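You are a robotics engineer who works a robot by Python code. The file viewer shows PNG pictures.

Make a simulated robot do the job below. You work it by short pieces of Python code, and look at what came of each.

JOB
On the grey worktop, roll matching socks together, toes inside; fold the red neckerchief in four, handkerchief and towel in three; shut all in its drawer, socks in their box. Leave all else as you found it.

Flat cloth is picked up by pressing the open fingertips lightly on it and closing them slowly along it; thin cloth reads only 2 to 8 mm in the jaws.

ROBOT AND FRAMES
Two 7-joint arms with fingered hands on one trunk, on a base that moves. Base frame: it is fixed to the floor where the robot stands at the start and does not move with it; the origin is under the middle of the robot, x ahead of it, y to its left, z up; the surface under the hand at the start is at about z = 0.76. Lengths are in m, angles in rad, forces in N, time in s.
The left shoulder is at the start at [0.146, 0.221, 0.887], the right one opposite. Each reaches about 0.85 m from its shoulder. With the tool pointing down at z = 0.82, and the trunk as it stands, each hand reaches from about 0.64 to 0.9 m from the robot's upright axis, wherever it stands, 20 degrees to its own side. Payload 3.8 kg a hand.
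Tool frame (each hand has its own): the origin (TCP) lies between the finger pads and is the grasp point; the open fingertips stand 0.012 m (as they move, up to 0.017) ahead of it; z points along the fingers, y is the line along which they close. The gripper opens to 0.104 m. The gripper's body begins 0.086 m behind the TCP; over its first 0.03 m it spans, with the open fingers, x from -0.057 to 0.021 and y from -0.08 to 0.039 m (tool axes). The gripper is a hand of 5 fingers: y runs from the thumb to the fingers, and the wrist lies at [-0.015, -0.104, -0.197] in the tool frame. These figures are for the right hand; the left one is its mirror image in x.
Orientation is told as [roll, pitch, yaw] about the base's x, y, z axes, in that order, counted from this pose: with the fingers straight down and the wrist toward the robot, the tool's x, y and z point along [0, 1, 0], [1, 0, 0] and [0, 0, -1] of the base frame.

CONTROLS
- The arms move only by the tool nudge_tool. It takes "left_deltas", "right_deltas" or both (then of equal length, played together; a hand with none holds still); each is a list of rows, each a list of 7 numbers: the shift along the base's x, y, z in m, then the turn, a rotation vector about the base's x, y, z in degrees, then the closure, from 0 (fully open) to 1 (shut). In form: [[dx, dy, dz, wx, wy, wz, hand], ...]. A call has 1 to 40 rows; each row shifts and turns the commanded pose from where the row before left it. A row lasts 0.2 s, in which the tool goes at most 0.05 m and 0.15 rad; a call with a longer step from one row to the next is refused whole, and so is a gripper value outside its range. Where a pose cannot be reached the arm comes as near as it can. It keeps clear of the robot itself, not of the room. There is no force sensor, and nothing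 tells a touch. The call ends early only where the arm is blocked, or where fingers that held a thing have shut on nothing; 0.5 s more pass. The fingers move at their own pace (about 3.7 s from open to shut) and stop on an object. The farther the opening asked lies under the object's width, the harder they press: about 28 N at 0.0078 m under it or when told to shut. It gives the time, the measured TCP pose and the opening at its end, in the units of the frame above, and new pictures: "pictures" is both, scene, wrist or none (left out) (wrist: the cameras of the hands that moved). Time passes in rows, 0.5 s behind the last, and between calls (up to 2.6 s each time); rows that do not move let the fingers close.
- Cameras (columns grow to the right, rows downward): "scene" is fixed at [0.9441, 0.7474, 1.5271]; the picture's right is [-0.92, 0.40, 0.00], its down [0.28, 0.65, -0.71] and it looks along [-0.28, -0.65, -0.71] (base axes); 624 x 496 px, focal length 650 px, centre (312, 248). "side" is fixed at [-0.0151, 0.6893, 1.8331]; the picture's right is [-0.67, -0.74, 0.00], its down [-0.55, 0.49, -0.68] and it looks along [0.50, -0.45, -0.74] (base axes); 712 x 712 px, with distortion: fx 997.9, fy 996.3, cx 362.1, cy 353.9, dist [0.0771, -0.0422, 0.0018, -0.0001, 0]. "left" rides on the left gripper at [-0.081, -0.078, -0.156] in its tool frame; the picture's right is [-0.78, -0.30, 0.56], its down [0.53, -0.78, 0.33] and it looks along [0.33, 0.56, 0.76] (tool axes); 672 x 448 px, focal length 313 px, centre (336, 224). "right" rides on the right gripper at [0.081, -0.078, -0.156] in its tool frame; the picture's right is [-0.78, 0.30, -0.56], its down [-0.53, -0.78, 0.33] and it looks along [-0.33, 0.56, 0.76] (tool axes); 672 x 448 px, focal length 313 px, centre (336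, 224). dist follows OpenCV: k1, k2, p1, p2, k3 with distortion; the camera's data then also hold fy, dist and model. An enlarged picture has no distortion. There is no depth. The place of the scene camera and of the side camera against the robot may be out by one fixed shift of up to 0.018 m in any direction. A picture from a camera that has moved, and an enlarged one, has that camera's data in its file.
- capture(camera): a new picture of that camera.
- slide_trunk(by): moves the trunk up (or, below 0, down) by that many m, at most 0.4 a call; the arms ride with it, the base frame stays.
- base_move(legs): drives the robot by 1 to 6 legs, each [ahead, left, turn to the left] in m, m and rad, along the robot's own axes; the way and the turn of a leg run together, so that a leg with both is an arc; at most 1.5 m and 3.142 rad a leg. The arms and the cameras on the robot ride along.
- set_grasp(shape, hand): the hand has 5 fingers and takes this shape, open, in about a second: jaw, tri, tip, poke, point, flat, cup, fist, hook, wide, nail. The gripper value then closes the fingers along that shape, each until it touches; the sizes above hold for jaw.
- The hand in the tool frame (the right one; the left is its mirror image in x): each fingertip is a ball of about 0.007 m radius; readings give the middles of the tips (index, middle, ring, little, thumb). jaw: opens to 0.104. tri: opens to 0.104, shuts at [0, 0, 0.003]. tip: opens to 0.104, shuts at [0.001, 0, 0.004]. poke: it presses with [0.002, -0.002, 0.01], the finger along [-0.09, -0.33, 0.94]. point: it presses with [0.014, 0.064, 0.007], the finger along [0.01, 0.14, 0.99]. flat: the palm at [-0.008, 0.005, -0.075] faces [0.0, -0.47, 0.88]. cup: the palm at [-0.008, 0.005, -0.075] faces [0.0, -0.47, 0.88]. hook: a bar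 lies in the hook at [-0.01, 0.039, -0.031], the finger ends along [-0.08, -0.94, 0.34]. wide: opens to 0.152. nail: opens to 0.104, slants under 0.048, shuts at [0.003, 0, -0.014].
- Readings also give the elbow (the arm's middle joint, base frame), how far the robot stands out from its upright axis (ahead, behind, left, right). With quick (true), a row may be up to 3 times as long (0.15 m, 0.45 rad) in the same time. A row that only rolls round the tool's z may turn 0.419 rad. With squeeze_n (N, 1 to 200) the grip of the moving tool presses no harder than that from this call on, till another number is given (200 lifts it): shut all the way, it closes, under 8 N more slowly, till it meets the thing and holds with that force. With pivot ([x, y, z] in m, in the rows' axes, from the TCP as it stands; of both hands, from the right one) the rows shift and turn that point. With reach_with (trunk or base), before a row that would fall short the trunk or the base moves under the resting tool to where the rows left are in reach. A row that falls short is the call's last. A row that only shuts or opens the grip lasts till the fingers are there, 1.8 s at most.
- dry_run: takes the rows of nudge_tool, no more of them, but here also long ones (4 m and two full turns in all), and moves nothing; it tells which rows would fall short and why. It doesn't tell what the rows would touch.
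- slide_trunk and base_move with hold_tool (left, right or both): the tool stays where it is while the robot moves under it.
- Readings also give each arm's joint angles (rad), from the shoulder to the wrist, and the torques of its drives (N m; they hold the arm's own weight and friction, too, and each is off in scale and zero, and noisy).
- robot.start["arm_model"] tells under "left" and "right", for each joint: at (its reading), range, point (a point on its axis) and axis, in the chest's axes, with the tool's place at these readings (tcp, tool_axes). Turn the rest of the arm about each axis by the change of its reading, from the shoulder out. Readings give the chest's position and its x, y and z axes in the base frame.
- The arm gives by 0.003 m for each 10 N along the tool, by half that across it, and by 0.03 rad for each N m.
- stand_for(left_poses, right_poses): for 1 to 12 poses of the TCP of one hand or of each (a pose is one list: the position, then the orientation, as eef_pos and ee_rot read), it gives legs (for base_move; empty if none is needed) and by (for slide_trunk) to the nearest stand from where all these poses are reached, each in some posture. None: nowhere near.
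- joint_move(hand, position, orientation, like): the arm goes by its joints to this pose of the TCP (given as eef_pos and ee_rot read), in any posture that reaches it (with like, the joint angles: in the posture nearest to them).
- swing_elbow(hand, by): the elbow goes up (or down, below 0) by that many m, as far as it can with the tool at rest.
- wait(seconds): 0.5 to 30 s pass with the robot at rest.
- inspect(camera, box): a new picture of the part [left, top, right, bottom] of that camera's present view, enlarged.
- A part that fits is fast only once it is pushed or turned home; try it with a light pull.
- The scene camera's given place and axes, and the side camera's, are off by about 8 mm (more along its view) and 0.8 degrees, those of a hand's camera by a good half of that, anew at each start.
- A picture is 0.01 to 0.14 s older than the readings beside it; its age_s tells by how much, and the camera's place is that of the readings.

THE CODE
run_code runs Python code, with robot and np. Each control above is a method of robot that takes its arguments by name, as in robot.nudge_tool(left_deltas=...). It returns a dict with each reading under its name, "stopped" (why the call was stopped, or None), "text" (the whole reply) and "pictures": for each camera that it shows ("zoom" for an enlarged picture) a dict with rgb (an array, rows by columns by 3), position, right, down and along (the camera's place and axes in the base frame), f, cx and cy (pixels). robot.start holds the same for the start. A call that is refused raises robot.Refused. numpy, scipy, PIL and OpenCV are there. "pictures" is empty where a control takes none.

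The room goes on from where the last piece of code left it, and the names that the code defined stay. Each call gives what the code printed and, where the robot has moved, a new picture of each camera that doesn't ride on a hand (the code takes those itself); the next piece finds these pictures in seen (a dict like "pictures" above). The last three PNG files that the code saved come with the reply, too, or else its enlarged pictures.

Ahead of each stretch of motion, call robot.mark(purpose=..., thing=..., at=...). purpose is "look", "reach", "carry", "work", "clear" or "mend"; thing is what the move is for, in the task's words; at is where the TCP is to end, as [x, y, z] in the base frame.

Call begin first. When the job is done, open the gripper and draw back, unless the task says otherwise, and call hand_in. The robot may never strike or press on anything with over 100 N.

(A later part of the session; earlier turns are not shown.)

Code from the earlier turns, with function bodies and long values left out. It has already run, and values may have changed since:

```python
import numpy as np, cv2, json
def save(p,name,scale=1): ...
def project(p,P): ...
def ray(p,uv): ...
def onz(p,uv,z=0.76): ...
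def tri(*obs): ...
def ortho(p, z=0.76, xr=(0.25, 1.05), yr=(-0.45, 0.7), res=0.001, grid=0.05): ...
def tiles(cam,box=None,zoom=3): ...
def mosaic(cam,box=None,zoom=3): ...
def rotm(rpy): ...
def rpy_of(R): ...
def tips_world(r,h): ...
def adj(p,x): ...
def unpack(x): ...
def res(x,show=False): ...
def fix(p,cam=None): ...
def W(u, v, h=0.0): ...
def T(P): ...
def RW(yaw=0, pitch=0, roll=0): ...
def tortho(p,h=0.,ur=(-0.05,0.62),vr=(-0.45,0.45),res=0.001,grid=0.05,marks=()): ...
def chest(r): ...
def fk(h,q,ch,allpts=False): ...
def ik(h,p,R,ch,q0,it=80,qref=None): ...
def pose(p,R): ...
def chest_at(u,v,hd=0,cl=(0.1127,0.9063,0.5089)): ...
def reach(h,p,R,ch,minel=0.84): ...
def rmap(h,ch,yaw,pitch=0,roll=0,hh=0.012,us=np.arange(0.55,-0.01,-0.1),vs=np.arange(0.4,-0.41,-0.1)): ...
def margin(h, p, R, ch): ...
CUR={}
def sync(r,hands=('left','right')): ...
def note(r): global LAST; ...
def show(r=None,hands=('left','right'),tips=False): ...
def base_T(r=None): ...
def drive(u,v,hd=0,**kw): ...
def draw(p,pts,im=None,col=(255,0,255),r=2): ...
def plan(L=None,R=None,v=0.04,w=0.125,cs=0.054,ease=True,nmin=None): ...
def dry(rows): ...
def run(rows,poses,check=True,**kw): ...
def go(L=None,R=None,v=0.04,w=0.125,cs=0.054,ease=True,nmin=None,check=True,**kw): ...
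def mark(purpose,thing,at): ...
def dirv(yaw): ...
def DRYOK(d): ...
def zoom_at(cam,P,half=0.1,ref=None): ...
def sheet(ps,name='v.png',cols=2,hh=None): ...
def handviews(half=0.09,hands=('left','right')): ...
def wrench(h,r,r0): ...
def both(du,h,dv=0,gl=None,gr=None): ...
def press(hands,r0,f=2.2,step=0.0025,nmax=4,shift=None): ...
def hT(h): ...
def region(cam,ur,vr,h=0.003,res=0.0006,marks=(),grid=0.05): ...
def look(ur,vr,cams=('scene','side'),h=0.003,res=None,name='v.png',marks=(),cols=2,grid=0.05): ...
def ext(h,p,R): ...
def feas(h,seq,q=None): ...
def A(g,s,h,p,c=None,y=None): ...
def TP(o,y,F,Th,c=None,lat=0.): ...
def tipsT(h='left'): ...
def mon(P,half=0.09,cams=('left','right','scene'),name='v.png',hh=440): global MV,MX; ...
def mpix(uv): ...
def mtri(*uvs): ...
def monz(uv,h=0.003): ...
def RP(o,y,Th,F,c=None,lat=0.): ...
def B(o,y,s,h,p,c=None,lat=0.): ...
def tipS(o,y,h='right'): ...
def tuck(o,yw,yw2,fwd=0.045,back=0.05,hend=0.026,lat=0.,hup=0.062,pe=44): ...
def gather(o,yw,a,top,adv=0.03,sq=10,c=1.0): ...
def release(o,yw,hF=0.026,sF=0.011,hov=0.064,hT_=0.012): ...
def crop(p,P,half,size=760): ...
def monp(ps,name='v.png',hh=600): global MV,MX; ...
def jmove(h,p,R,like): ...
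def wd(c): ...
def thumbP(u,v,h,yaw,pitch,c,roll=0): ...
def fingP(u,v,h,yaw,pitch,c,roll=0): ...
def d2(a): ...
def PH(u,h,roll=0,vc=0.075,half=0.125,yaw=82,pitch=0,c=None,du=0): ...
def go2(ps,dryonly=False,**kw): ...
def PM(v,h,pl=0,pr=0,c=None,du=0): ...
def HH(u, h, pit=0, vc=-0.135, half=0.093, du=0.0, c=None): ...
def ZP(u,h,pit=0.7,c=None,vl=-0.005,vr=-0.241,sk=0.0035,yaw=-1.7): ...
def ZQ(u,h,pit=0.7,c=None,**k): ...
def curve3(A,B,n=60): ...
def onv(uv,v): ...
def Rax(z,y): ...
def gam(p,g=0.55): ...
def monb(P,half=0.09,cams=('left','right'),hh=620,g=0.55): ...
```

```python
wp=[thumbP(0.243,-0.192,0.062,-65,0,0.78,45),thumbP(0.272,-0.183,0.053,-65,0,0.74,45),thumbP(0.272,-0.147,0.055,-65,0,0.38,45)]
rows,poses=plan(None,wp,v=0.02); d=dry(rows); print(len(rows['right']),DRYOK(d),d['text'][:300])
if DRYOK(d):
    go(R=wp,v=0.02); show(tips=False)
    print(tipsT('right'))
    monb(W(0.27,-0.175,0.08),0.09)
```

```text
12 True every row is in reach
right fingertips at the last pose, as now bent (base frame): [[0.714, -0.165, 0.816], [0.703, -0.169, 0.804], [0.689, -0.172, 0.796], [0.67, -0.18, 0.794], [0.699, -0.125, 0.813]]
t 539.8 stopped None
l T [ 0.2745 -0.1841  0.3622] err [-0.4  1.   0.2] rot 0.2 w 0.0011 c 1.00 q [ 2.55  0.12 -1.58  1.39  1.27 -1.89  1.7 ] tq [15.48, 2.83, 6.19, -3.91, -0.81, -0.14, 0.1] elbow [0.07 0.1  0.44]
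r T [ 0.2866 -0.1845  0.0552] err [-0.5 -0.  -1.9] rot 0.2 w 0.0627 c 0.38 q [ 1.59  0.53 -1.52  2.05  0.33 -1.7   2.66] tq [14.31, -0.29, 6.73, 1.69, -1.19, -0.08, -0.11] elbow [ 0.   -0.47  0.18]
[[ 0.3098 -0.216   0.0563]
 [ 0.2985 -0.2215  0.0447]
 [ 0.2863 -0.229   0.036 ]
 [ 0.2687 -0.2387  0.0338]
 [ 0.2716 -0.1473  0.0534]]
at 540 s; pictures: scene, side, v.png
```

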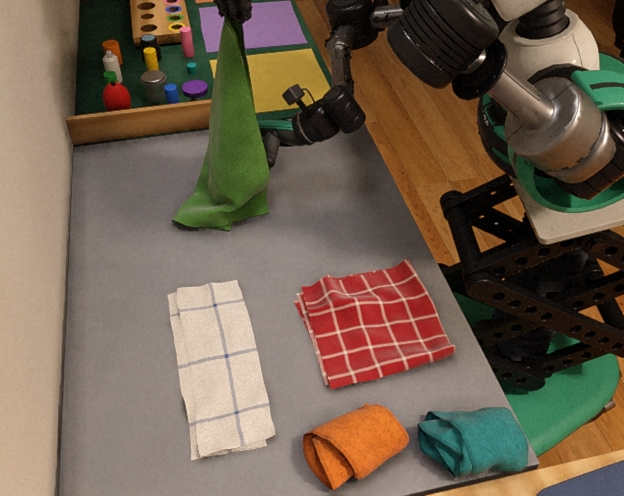

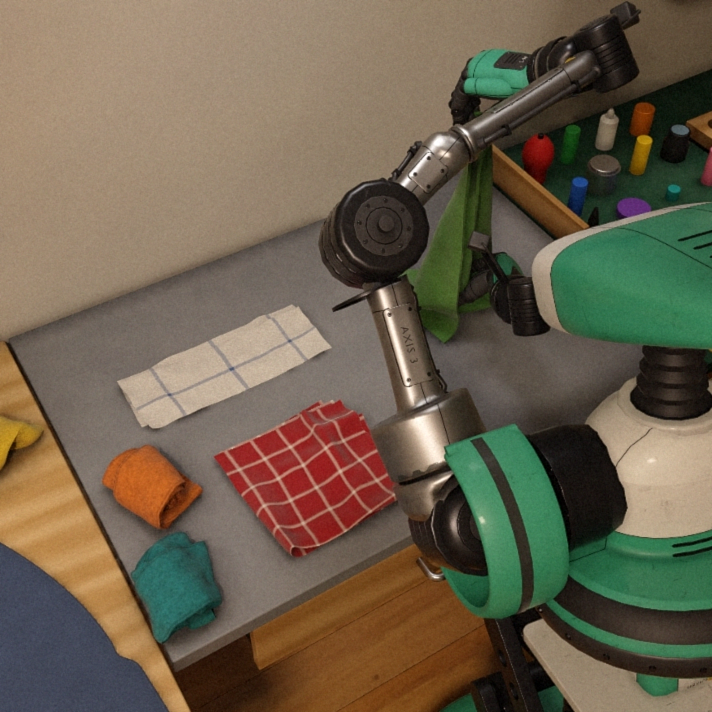

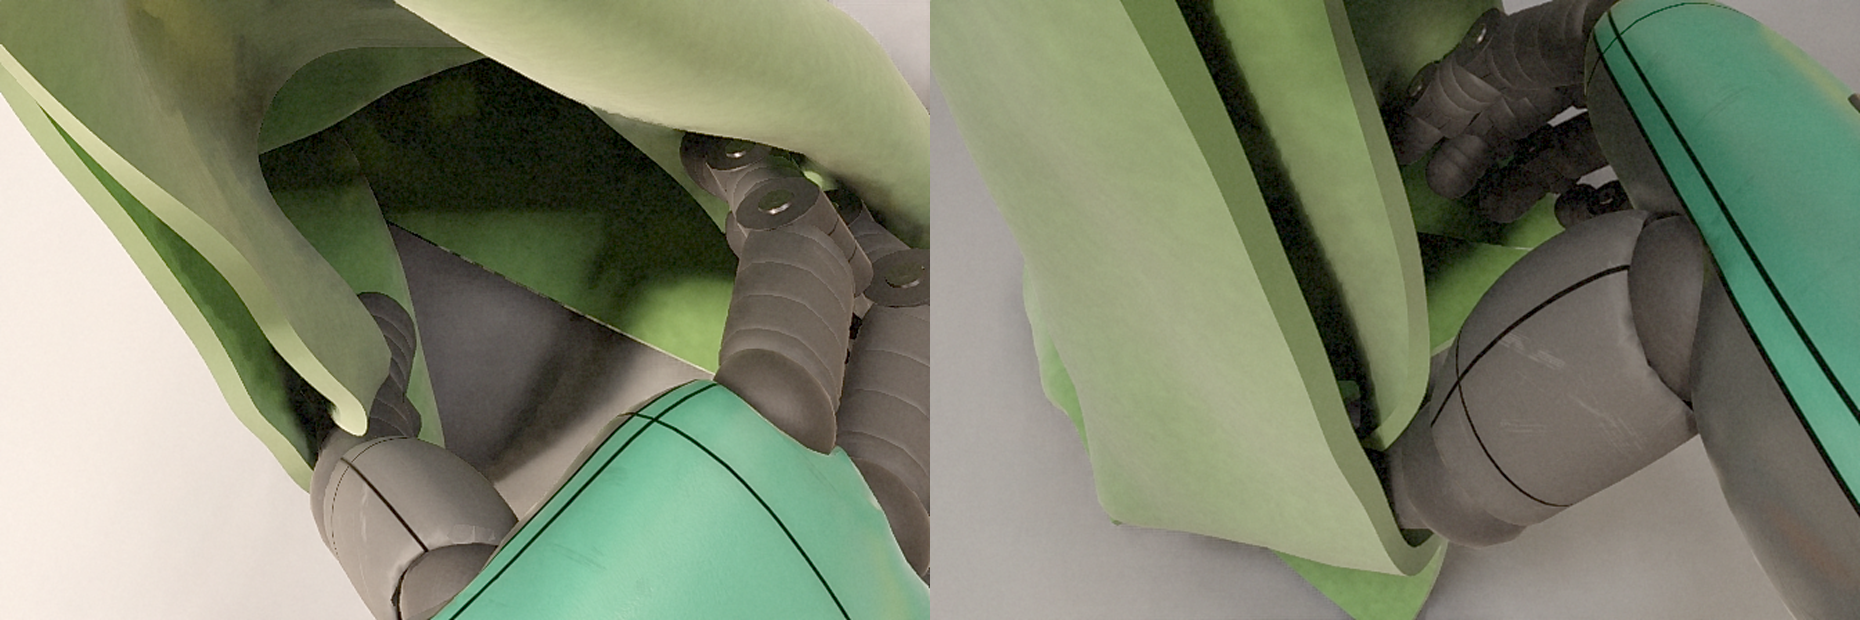

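```python
print('K',mtri((358,432),(1378,447)))
wp=[thumbP(0.272,-0.140,0.041,-65,0,0.30,45),thumbP(0.272,-0.120,0.043,-65,0,0.08,45)]
go(R=wp,v=0.02); show(hands=('right',))
print(tipsT('right'))
monb(W(0.27,-0.16,0.08),0.09)
```

```text
K (array([ 0.2543, -0.1541,  0.0814]), [0.0007, 0.0007])
t 541.8 stopped None
r T [ 0.2934 -0.1719  0.0433] err [-0.3 -0.4 -1.8] rot 0.3 w 0.0954 c 0.08 q [ 1.58  0.48 -1.55  2.    0.31 -1.69  2.68] tq [15.18, -0.42, 7.25, 1.59, -0.98, -0.2, -0.19] elbow [ 0.01 -0.45  0.18]
[[ 0.3232 -0.2185  0.0445]
 [ 0.3123 -0.2232  0.0322]
 [ 0.299  -0.2303  0.0236]
 [ 0.2771 -0.2393  0.0256]
 [ 0.2711 -0.1215  0.0403]]
at 542 s; pictures: scene, side, v.png
```

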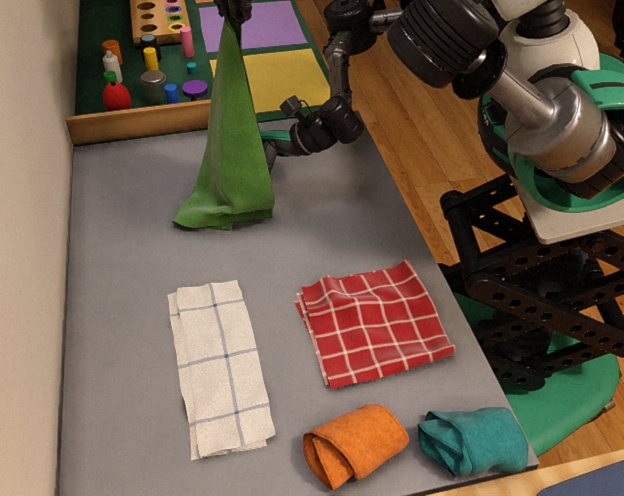

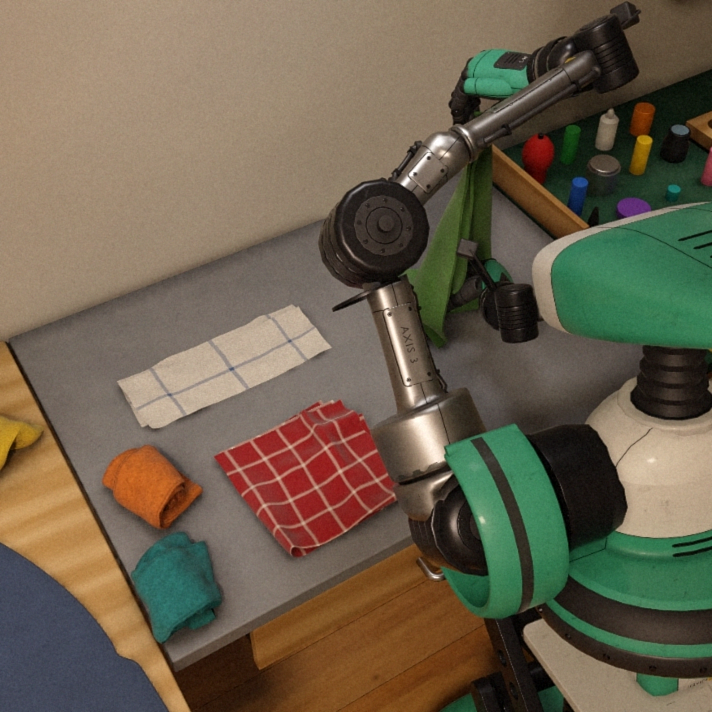

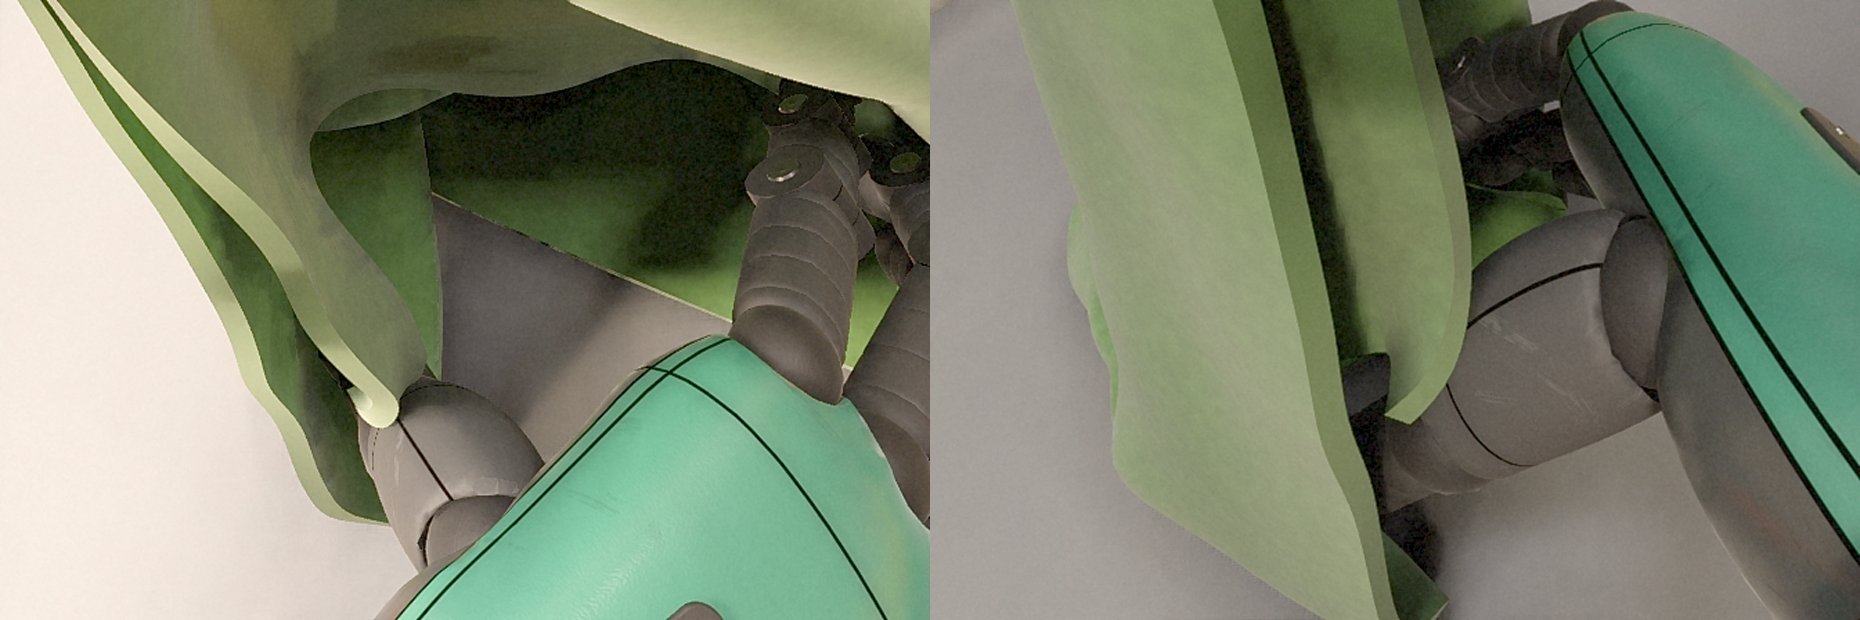

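```python
print('K',mtri((352,388),(1400,420)))
print('short hem'); curve3([(385,415),(330,350),(290,280),(230,195),(130,90)],[(1400,420),(1440,370),(1460,300),(1455,200),(1435,100),(1405,0)],150)
print('long hem'); curve3([(325,505),(290,430),(255,370),(220,290),(150,180)],[(1400,620),(1370,520),(1330,440),(1300,300),(1270,150),(1235,0)],150)
```

```text
K (array([ 0.2542, -0.1427,  0.0931]), [0.0024, 0.0024])
short hem
(385, 415) [ 0.2539 -0.1457  0.0859] 0.0 4
(330, 350) [ 0.2517 -0.1608  0.1537] 0.0001 118
(290, 280) [ 0.2565 -0.1604  0.167 ] 0.0027 149
(230, 195) [ 0.2607 -0.1556  0.1722] 0.01 149
(130, 90) [ 0.2632 -0.1471  0.1837] 0.0203 148
long hem
(325, 505) [ 0.2407 -0.1231  0.0563] 0.0 2
(290, 430) [ 0.2477 -0.1304  0.0943] 0.0 36
(255, 370) [ 0.2524 -0.135   0.1233] 0.0 70
(220, 290) [ 0.2572 -0.1447  0.1623] 0.0 124
(150, 180) [ 0.2642 -0.1434  0.1774] 0.0073 149
at 542 s; pictures: none, as the robot has not moved
```

```python
wp=[thumbP(0.264,-0.092,0.045,-74,0,0.0,45)]
go(R=wp,v=0.02); show(hands=('right',))
print(tipsT('right'))
monb(W(0.26,-0.14,0.08),0.09)
```

```text
t 543.2 stopped None
r T [ 0.2775 -0.1498  0.0459] err [-0.9  0.6 -1.2] rot 0.2 w 0.1018 c 0.00 q [ 1.55  0.32 -1.53  1.93  0.31 -1.92  2.79] tq [14.49, -0.2, 6.66, 1.73, -1.02, -0.13, -0.18] elbow [ 0.03 -0.41  0.17]
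[[ 0.2998 -0.2043  0.0485]
 [ 0.289  -0.2084  0.0356]
 [ 0.2753 -0.2132  0.0262]
 [ 0.2515 -0.2149  0.028 ]
 [ 0.2627 -0.0918  0.0444]]
at 544 s; pictures: scene, side, v.png
```

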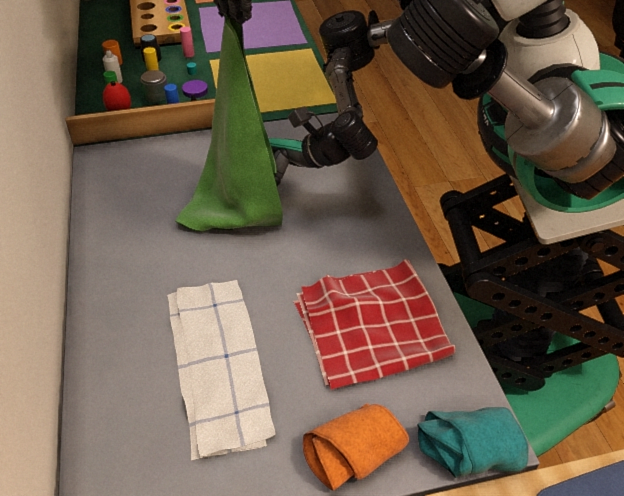

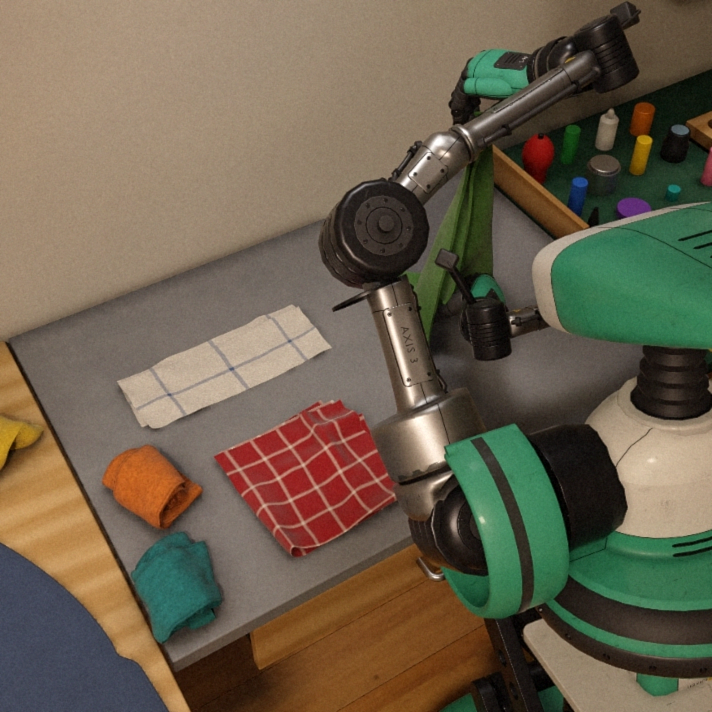

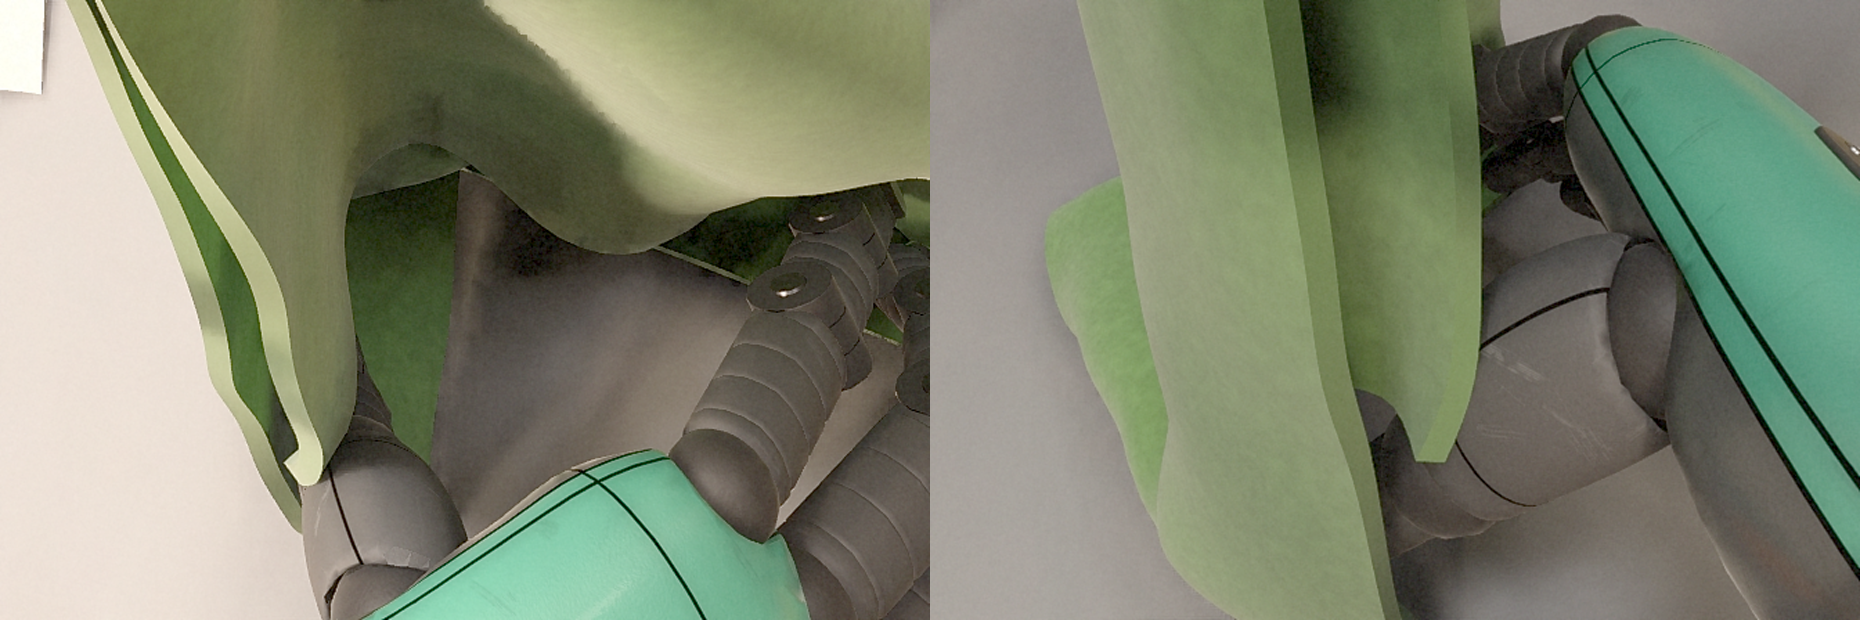

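```python
print('K',mtri((295,462),(1430,460)))
go(L=[(W(0.275,-0.185,0.383),)],v=0.02); show()
monb(W(0.26,-0.14,0.10),0.09)
```

```text
K (array([ 0.2371, -0.115 ,  0.0997]), [0.0017, 0.0017])
t 545.2 stopped None
l T [ 0.2741 -0.184   0.3826] err [-0.7  1.2 -0.4] rot 0.2 w 0.0011 c 1.00 q [ 2.57  0.1  -1.56  1.32  1.27 -1.9   1.65] tq [15.4, 3.4, 5.92, -3.73, -0.82, -0.08, 0.14] elbow [0.07 0.09 0.45]
r T [ 0.2778 -0.1501  0.0456] err [-0.7  0.3 -1.5] rot 0.1 w 0.1018 c 0.00 q [ 1.55  0.32 -1.53  1.93  0.31 -1.92  2.79] tq [14.56, -0.94, 6.76, 1.81, -0.99, -0.23, -0.17] elbow [ 0.03 -0.41  0.17]
at 546 s; pictures: scene, side, v.png
```

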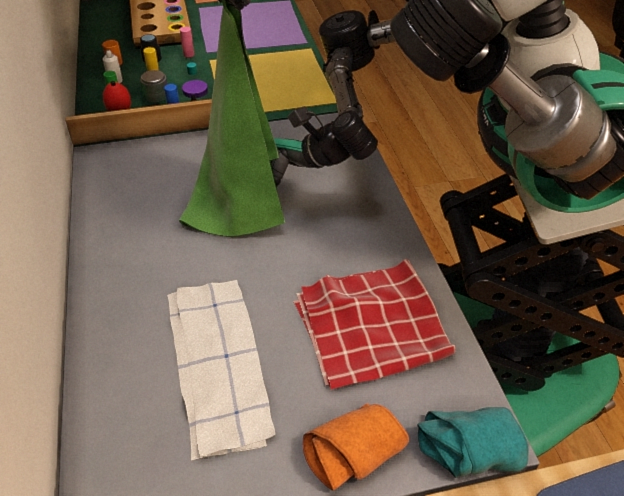

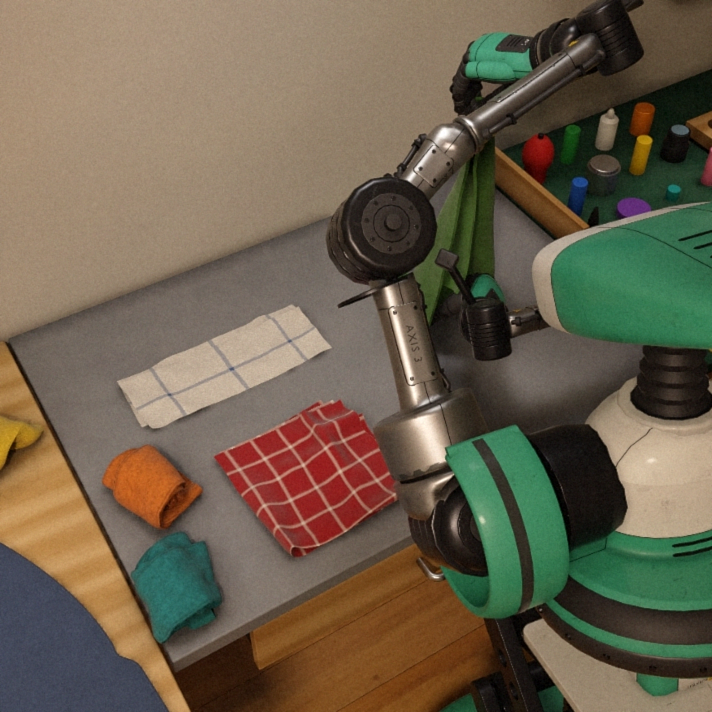

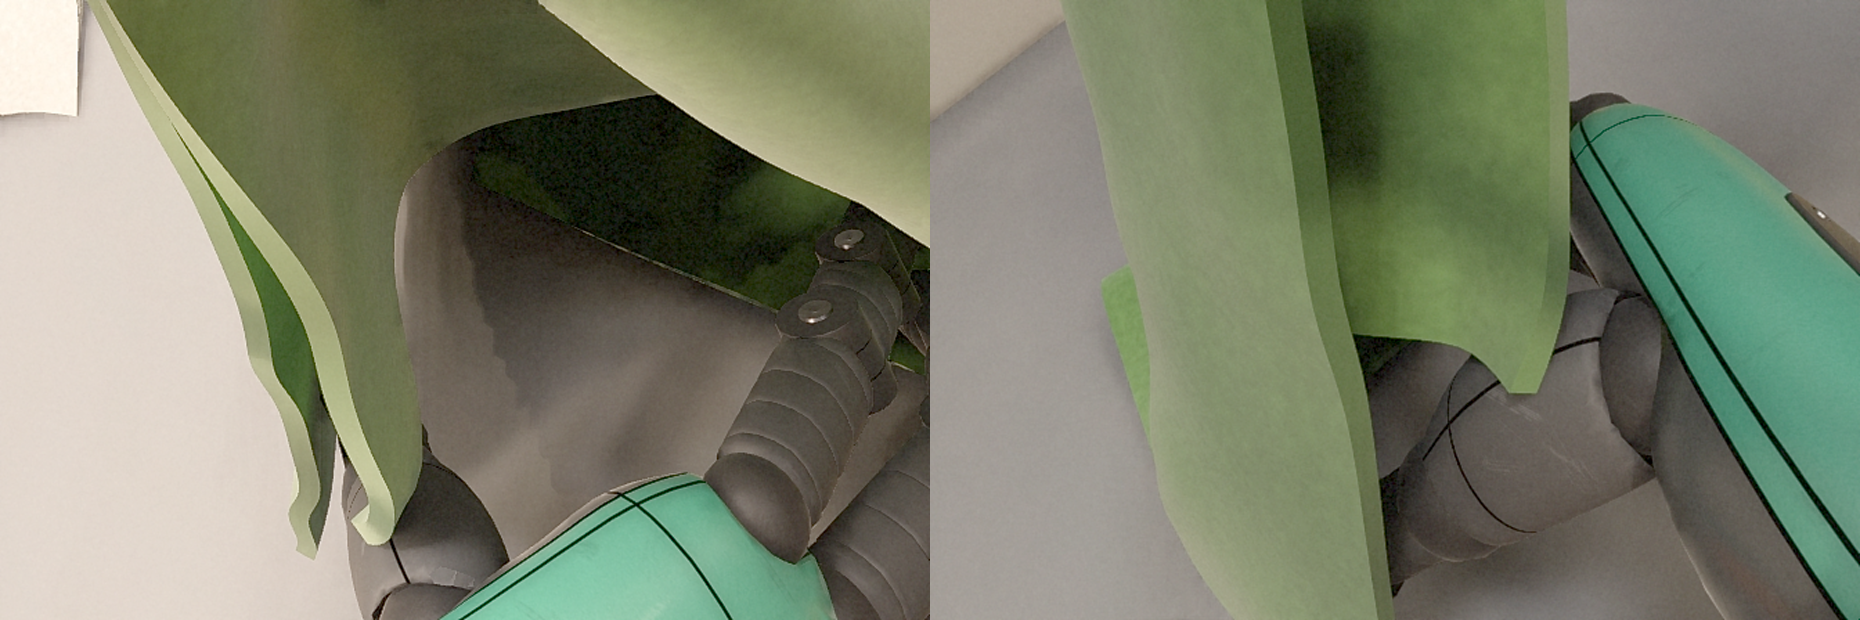

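```python
print('K',mtri((360,520),(1523,392)))
print('short hem'); curve3([(378,535),(360,460),(335,380),(310,290),(250,205)],[(1523,392),(1545,330),(1558,270),(1560,150),(1555,0)],150)
print('long hem'); curve3([(305,550),(305,500),(290,420),(258,350),(240,280)],[(1385,620),(1375,500),(1358,400),(1320,290),(1300,130),(1285,0)],150)
print('lower edge'); curve3([(400,510),(420,450),(415,380),(398,280),(405,190)],[(1510,390),(1490,362),(1450,343),(1400,337),(1352,335)],150)
```

```text
K (array([ 0.2292, -0.1285,  0.1209]), [0.0019, 0.0019])
short hem
(378, 535) [ 0.2276 -0.1392  0.1395] 0.0 77
(360, 460) [ 0.2339 -0.1485  0.1704] 0.0005 148
(335, 380) [ 0.2389 -0.1464  0.1729] 0.0062 149
(310, 290) [ 0.2447 -0.1443  0.1755] 0.0128 149
(250, 205) [ 0.2485 -0.1376  0.1824] 0.0197 149
long hem
(305, 550) [ 0.233  -0.0973  0.0783] 0.0047 0
(305, 500) [ 0.238  -0.0963  0.0743] 0.0005 0
(290, 420) [ 0.2451 -0.1138  0.1223] 0.0 55
(258, 350) [ 0.2503 -0.1228  0.1574] 0.0 106
(240, 280) [ 0.2553 -0.1298  0.1778] 0.0024 148
lower edge
(400, 510) [ 0.2345 -0.1328  0.114 ] 0.0 30
(420, 450) [ 0.2451 -0.1345  0.1097] 0.0 79
(415, 380) [ 0.2573 -0.1316  0.1059] 0.0 128
(398, 280) [ 0.2695 -0.1289  0.103 ] 0.006 149
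(405, 190) [ 0.2807 -0.1301  0.0967] 0.0135 149
at 546 s; pictures: none, as the robot has not moved
```

```python
wp=[thumbP(0.263,-0.088,0.052,-68,0,0.45,45),thumbP(0.256,-0.094,0.122,-68,0,0.45,45)]
rows,poses=plan(None,wp,v=0.025); d=dry(rows); print(len(rows['right']),DRYOK(d),d['text'][:300])
if DRYOK(d):
    go(R=wp,v=0.025); show(hands=('right',))
    print(tipsT('right'))
    monb(W(0.25,-0.125,0.125),0.08)
```

```text
13 True every row is in reach
right fingertips at the last pose, as now bent (base frame): [[0.711, -0.144, 0.884], [0.701, -0.148, 0.871], [0.686, -0.152, 0.862], [0.663, -0.153, 0.864], [0.682, -0.03, 0.88]]
t 549.0 stopped None
r T [ 0.2673 -0.1288  0.122 ] err [-0.4  0.  -2.1] rot 0.2 w 0.0559 c 0.45 q [ 1.66  0.3  -1.42  2.01  0.44 -1.97  2.67] tq [15.3, -0.49, 7.2, 0.85, -0.98, -0.18, -0.19] elbow [ 0.04 -0.41  0.2 ]
[[ 0.2868 -0.1586  0.1237]
 [ 0.2759 -0.1636  0.1105]
 [ 0.2625 -0.1705  0.1026]
 [ 0.2458 -0.1792  0.0999]
 [ 0.2552 -0.0952  0.1197]]
at 550 s; pictures: scene, side, v.png
```

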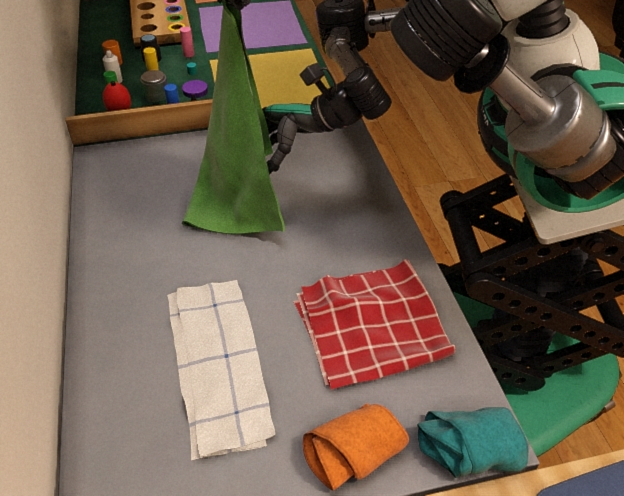

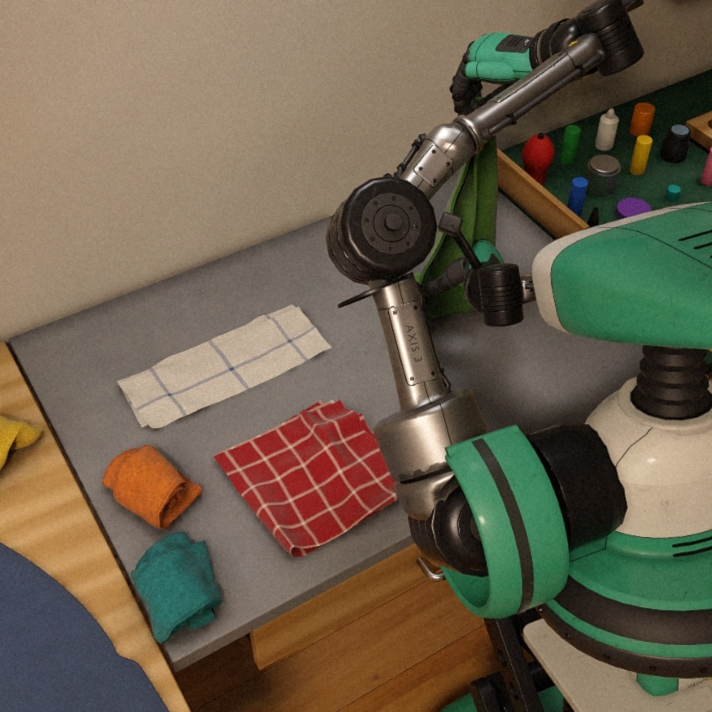

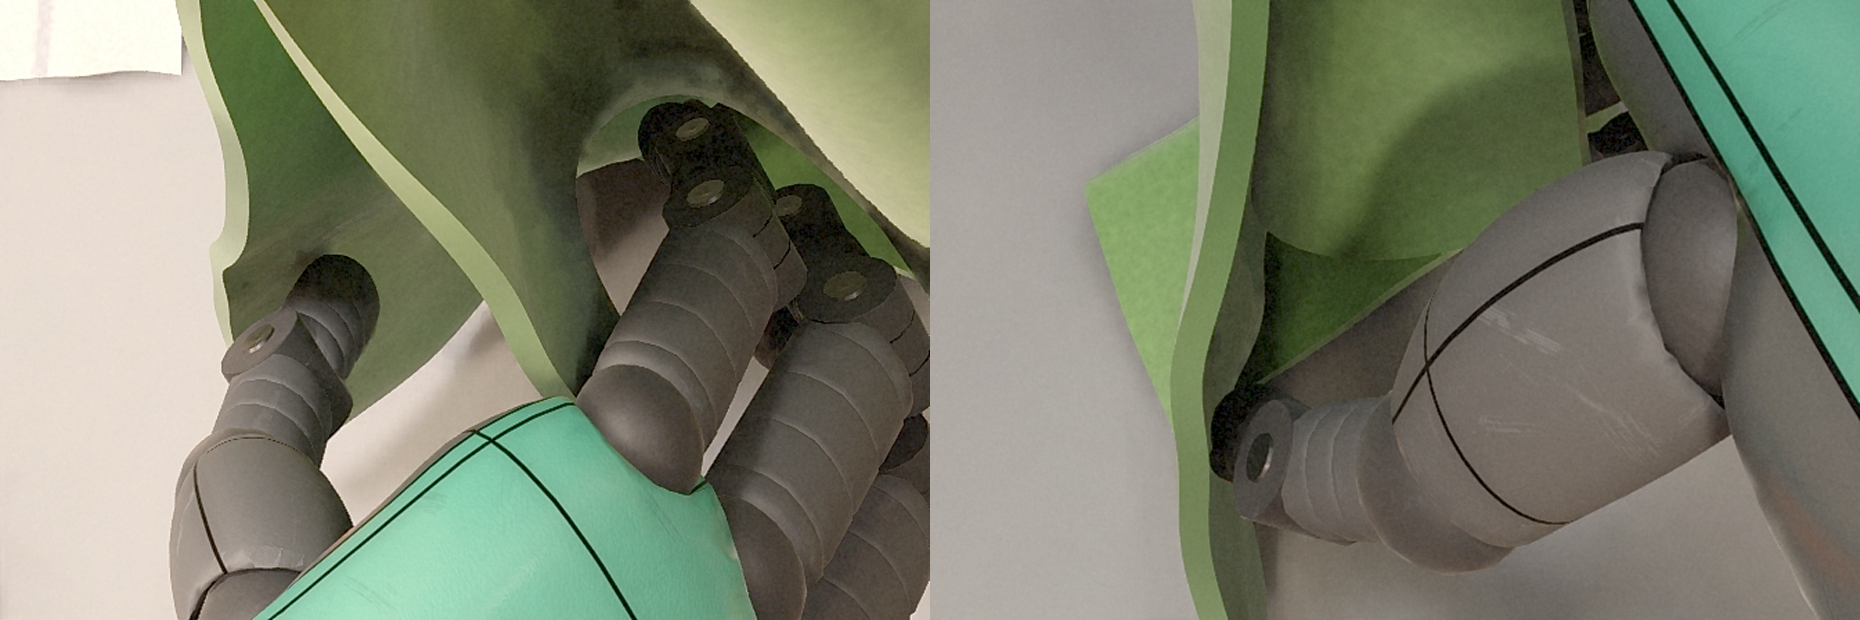

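```python
print('short hem'); curve3([(560,390),(530,350),(490,290),(440,220),(380,160)],[(1586,165),(1582,90),(1574,0)],100)
print('lower edge'); curve3([(615,310),(590,260),(578,200),(590,140)],[(1465,248),(1400,260),(1330,258),(1290,248),(1268,232)],150)
print(onv((540,365),-0.152),onv((615,310),-0.15))
```

```text
short hem
(560, 390) [ 0.241  -0.1618  0.1773] 0.0013 99
(530, 350) [ 0.2424 -0.1592  0.1807] 0.004 99
(490, 290) [ 0.2447 -0.1558  0.1855] 0.0081 99
(440, 220) [ 0.2472 -0.1515  0.1921] 0.0129 99
(380, 160) [ 0.2483 -0.1461  0.2005] 0.0172 99
lower edge
(615, 310) [ 0.2683 -0.1403  0.0978] 0.0 45
(590, 260) [ 0.2761 -0.1354  0.0975] 0.0001 68
(578, 200) [ 0.2868 -0.1318  0.0952] 0.0 107
(590, 140) [ 0.2979 -0.1325  0.0905] 0.001 149
[ 0.2477 -0.152   0.1615] [ 0.2634 -0.15    0.1243]
at 550 s; pictures: none, as the robot has not moved
```

```python
RK=RW(-68,0,45)
go(R=[(W(0.258,-0.143,0.124),RK,0.86),(W(0.258,-0.143,0.124),RK,1.0)],v=0.02,cs=0.05,squeeze_n=16)
r=robot.wait(seconds=0.5); note(r)
show(); print(tipsT('right'))
monb(W(0.255,-0.14,0.125),0.08)
```

```text
t 554.7 stopped None
l T [ 0.2746 -0.1842  0.3829] err [-0.3  0.9 -0.1] rot 0.2 w 0.0011 c 1.00 q [ 2.57  0.1  -1.56  1.32  1.27 -1.9   1.65] tq [15.32, 3.13, 6.16, -3.93, -0.8, -0.08, 0.11] elbow [0.07 0.09 0.45]
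r T [ 0.2573 -0.1432  0.1219] err [-0.7 -0.1 -2.1] rot 0.2 w 0.0065 c 1.00 q [ 1.65  0.36 -1.41  2.08  0.44 -1.98  2.67] tq [14.49, -0.24, 6.79, 1.15, -1.0, -0.11, -0.14] elbow [ 0.03 -0.42  0.2 ]
[[ 0.2679 -0.1494  0.1246]
 [ 0.2535 -0.1518  0.1122]
 [ 0.2403 -0.1559  0.1015]
 [ 0.2242 -0.1644  0.1003]
 [ 0.257  -0.1382  0.1232]]
at 555 s; pictures: scene, side, v.png
```

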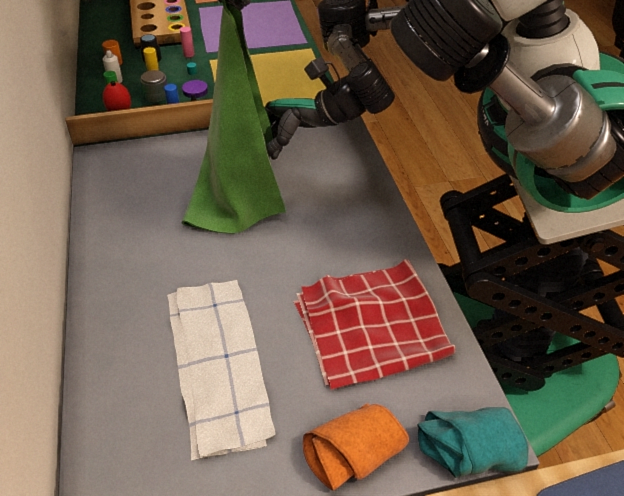

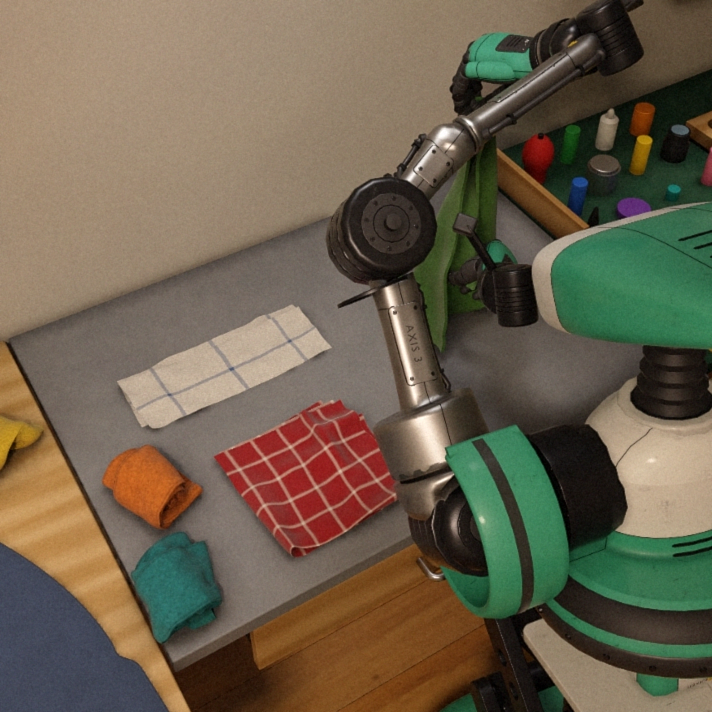

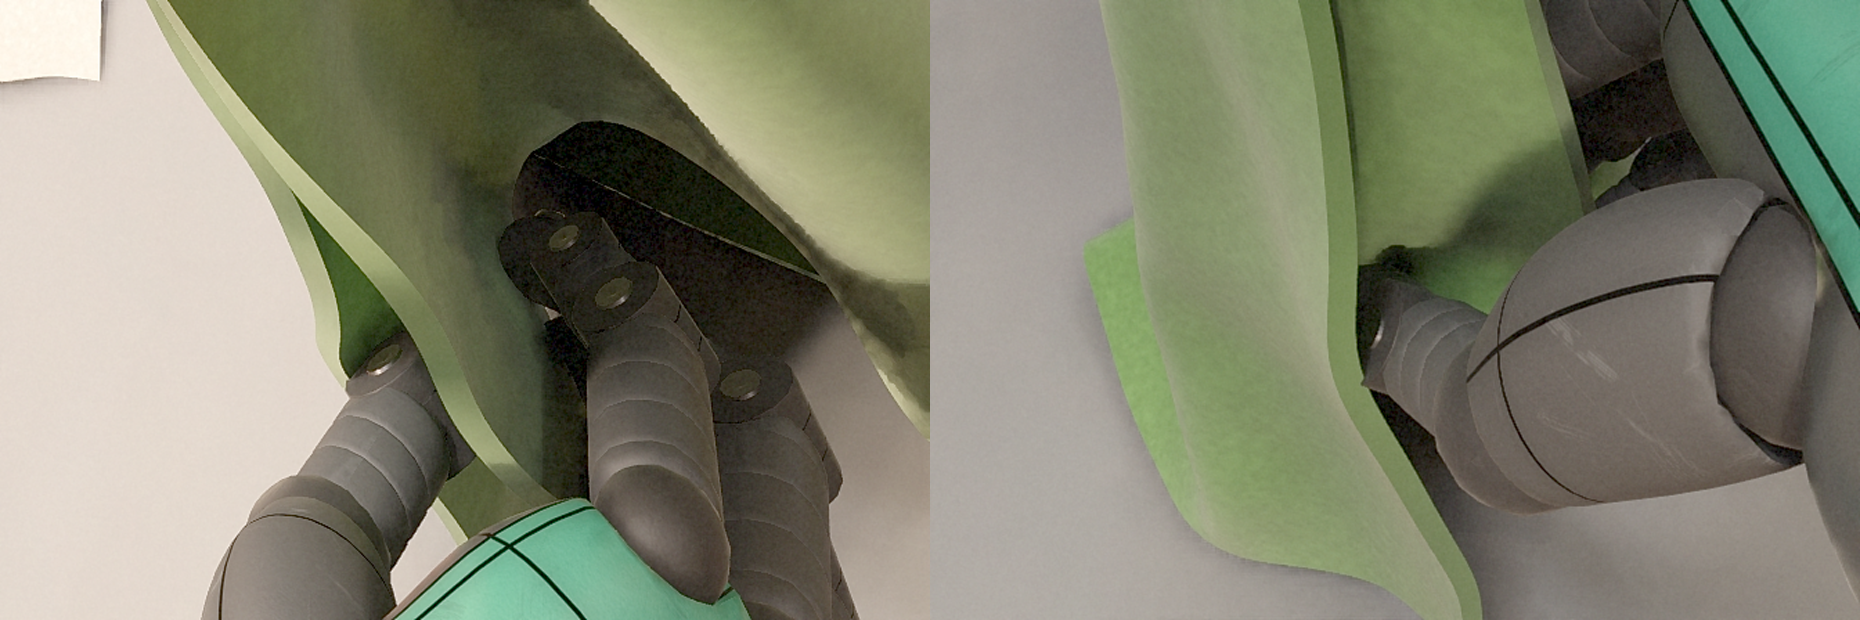

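```python
ps=[((W(0.28,-0.125,0.425),RW(12,22,-15),1),(W(0.25,-0.215,0.190),RW(-45,8,25),1)),
    ((W(0.295,-0.065,0.445),RW(3,27,-22),1),(W(0.275,-0.272,0.305),RW(-20,18,0),1)),
    ((W(0.31,-0.033,0.42),RW(0,32,-25),1),(W(0.31,-0.288,0.42),RW(0,32,-18),1))]
rows,poses=plan([p[0] for p in ps],[p[1] for p in ps],v=0.03); d=dry(rows)
print(len(rows['left']),DRYOK(d),d['text'][:500]); print(np.linalg.norm(poses['left'][0]-poses['right'][0],axis=1).round(3))
if DRYOK(d):
    mark('work','towel',W(0.31,-0.288,0.42))
    go2(ps,v=0.03); show()
    handviews(0.2)
```

```text
14 True every row is in reach
left fingertips at the last pose, as now bent (base frame): [[0.762, -0.011, 1.184], [0.76, 0.006, 1.177], [0.766, 0.021, 1.171], [0.768, 0.039, 1.176], [0.753, 0.0, 1.179]]
right fingertips at the last pose, as now bent (base frame): [[0.718, -0.249, 1.179], [0.71, -0.265, 1.183], [0.701, -0.279, 1.188], [0.693, -0.288, 1.202], [0.703, -0.251, 1.174]]
[0.263 0.261 0.259 0.257 0.255 0.253 0.251 0.251 0.251 0.251 0.25  0.249 0.25  0.253 0.255]
t 558.2 stopped None
l T [ 0.3094 -0.0326  0.4192] err [-0.5  0.5 -0.8] rot 0.5 w 0.0011 c 1.00 q [ 2.41  1.02 -1.37  2.01  1.15 -1.2   1.31] tq [12.76, -3.36, 7.4, -3.78, -0.65, 0.47, 0.07] elbow [0.03 0.34 0.36]
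r T [ 0.3096 -0.2878  0.4189] err [-0.4  0.3 -1.1] rot 0.2 w 0.003 c 1.00 q [ 2.28  0.63 -1.25  1.76  0.85 -1.56  0.79] tq [14.39, 0.27, 6.53, -1.84, -1.24, 0.54, -0.03] elbow [-0.03 -0.49  0.37]
at 559 s; pictures: scene, side, 1493_zoom.png, 1495_zoom.png
```

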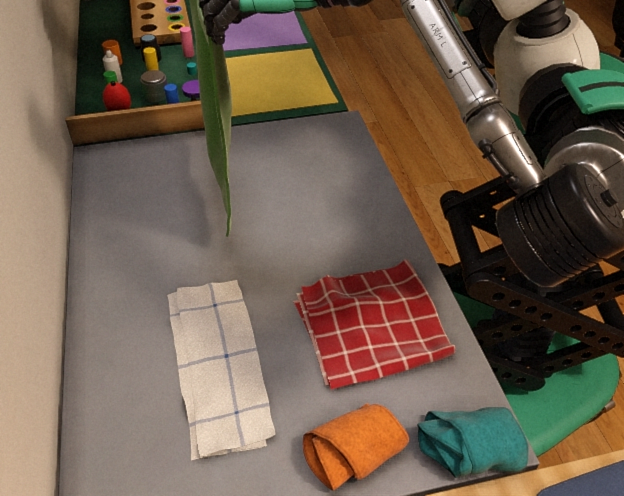

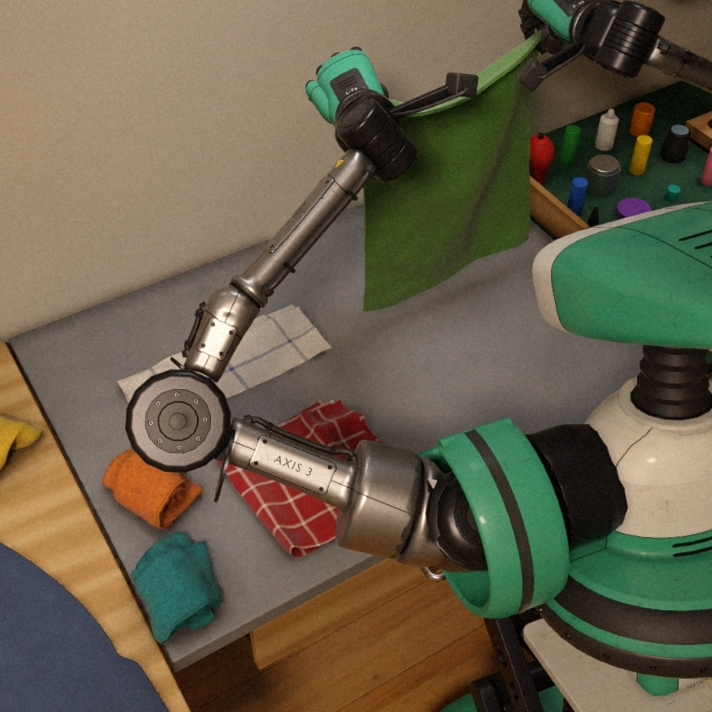

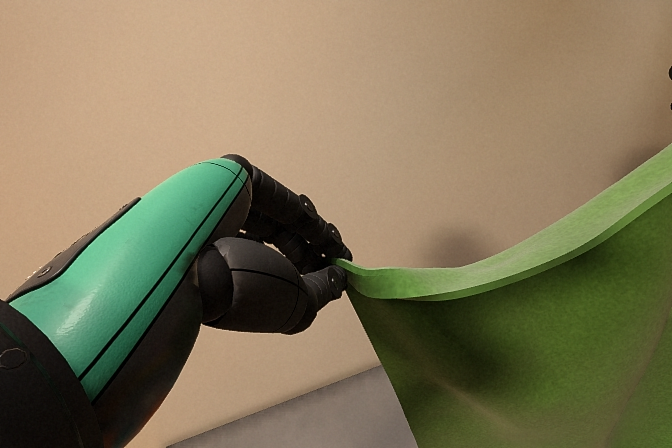

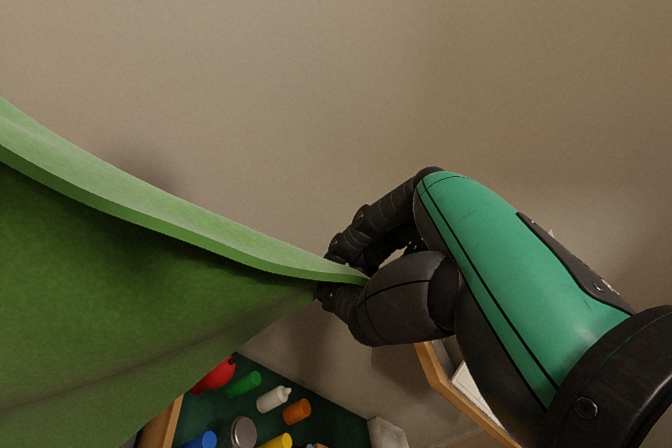

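```python
a=zoom_at('left',CUR['left'][0],0.04); b=zoom_at('right',CUR['right'][0],0.04)
sheet([gam(a),gam(b)],'v3.png',cols=2,hh=560)
mon(W(0.31,-0.16,0.08),0.22,cams=('scene','side'),hh=800)
```

```text
at 562 s; pictures: v3.png, v.png
```

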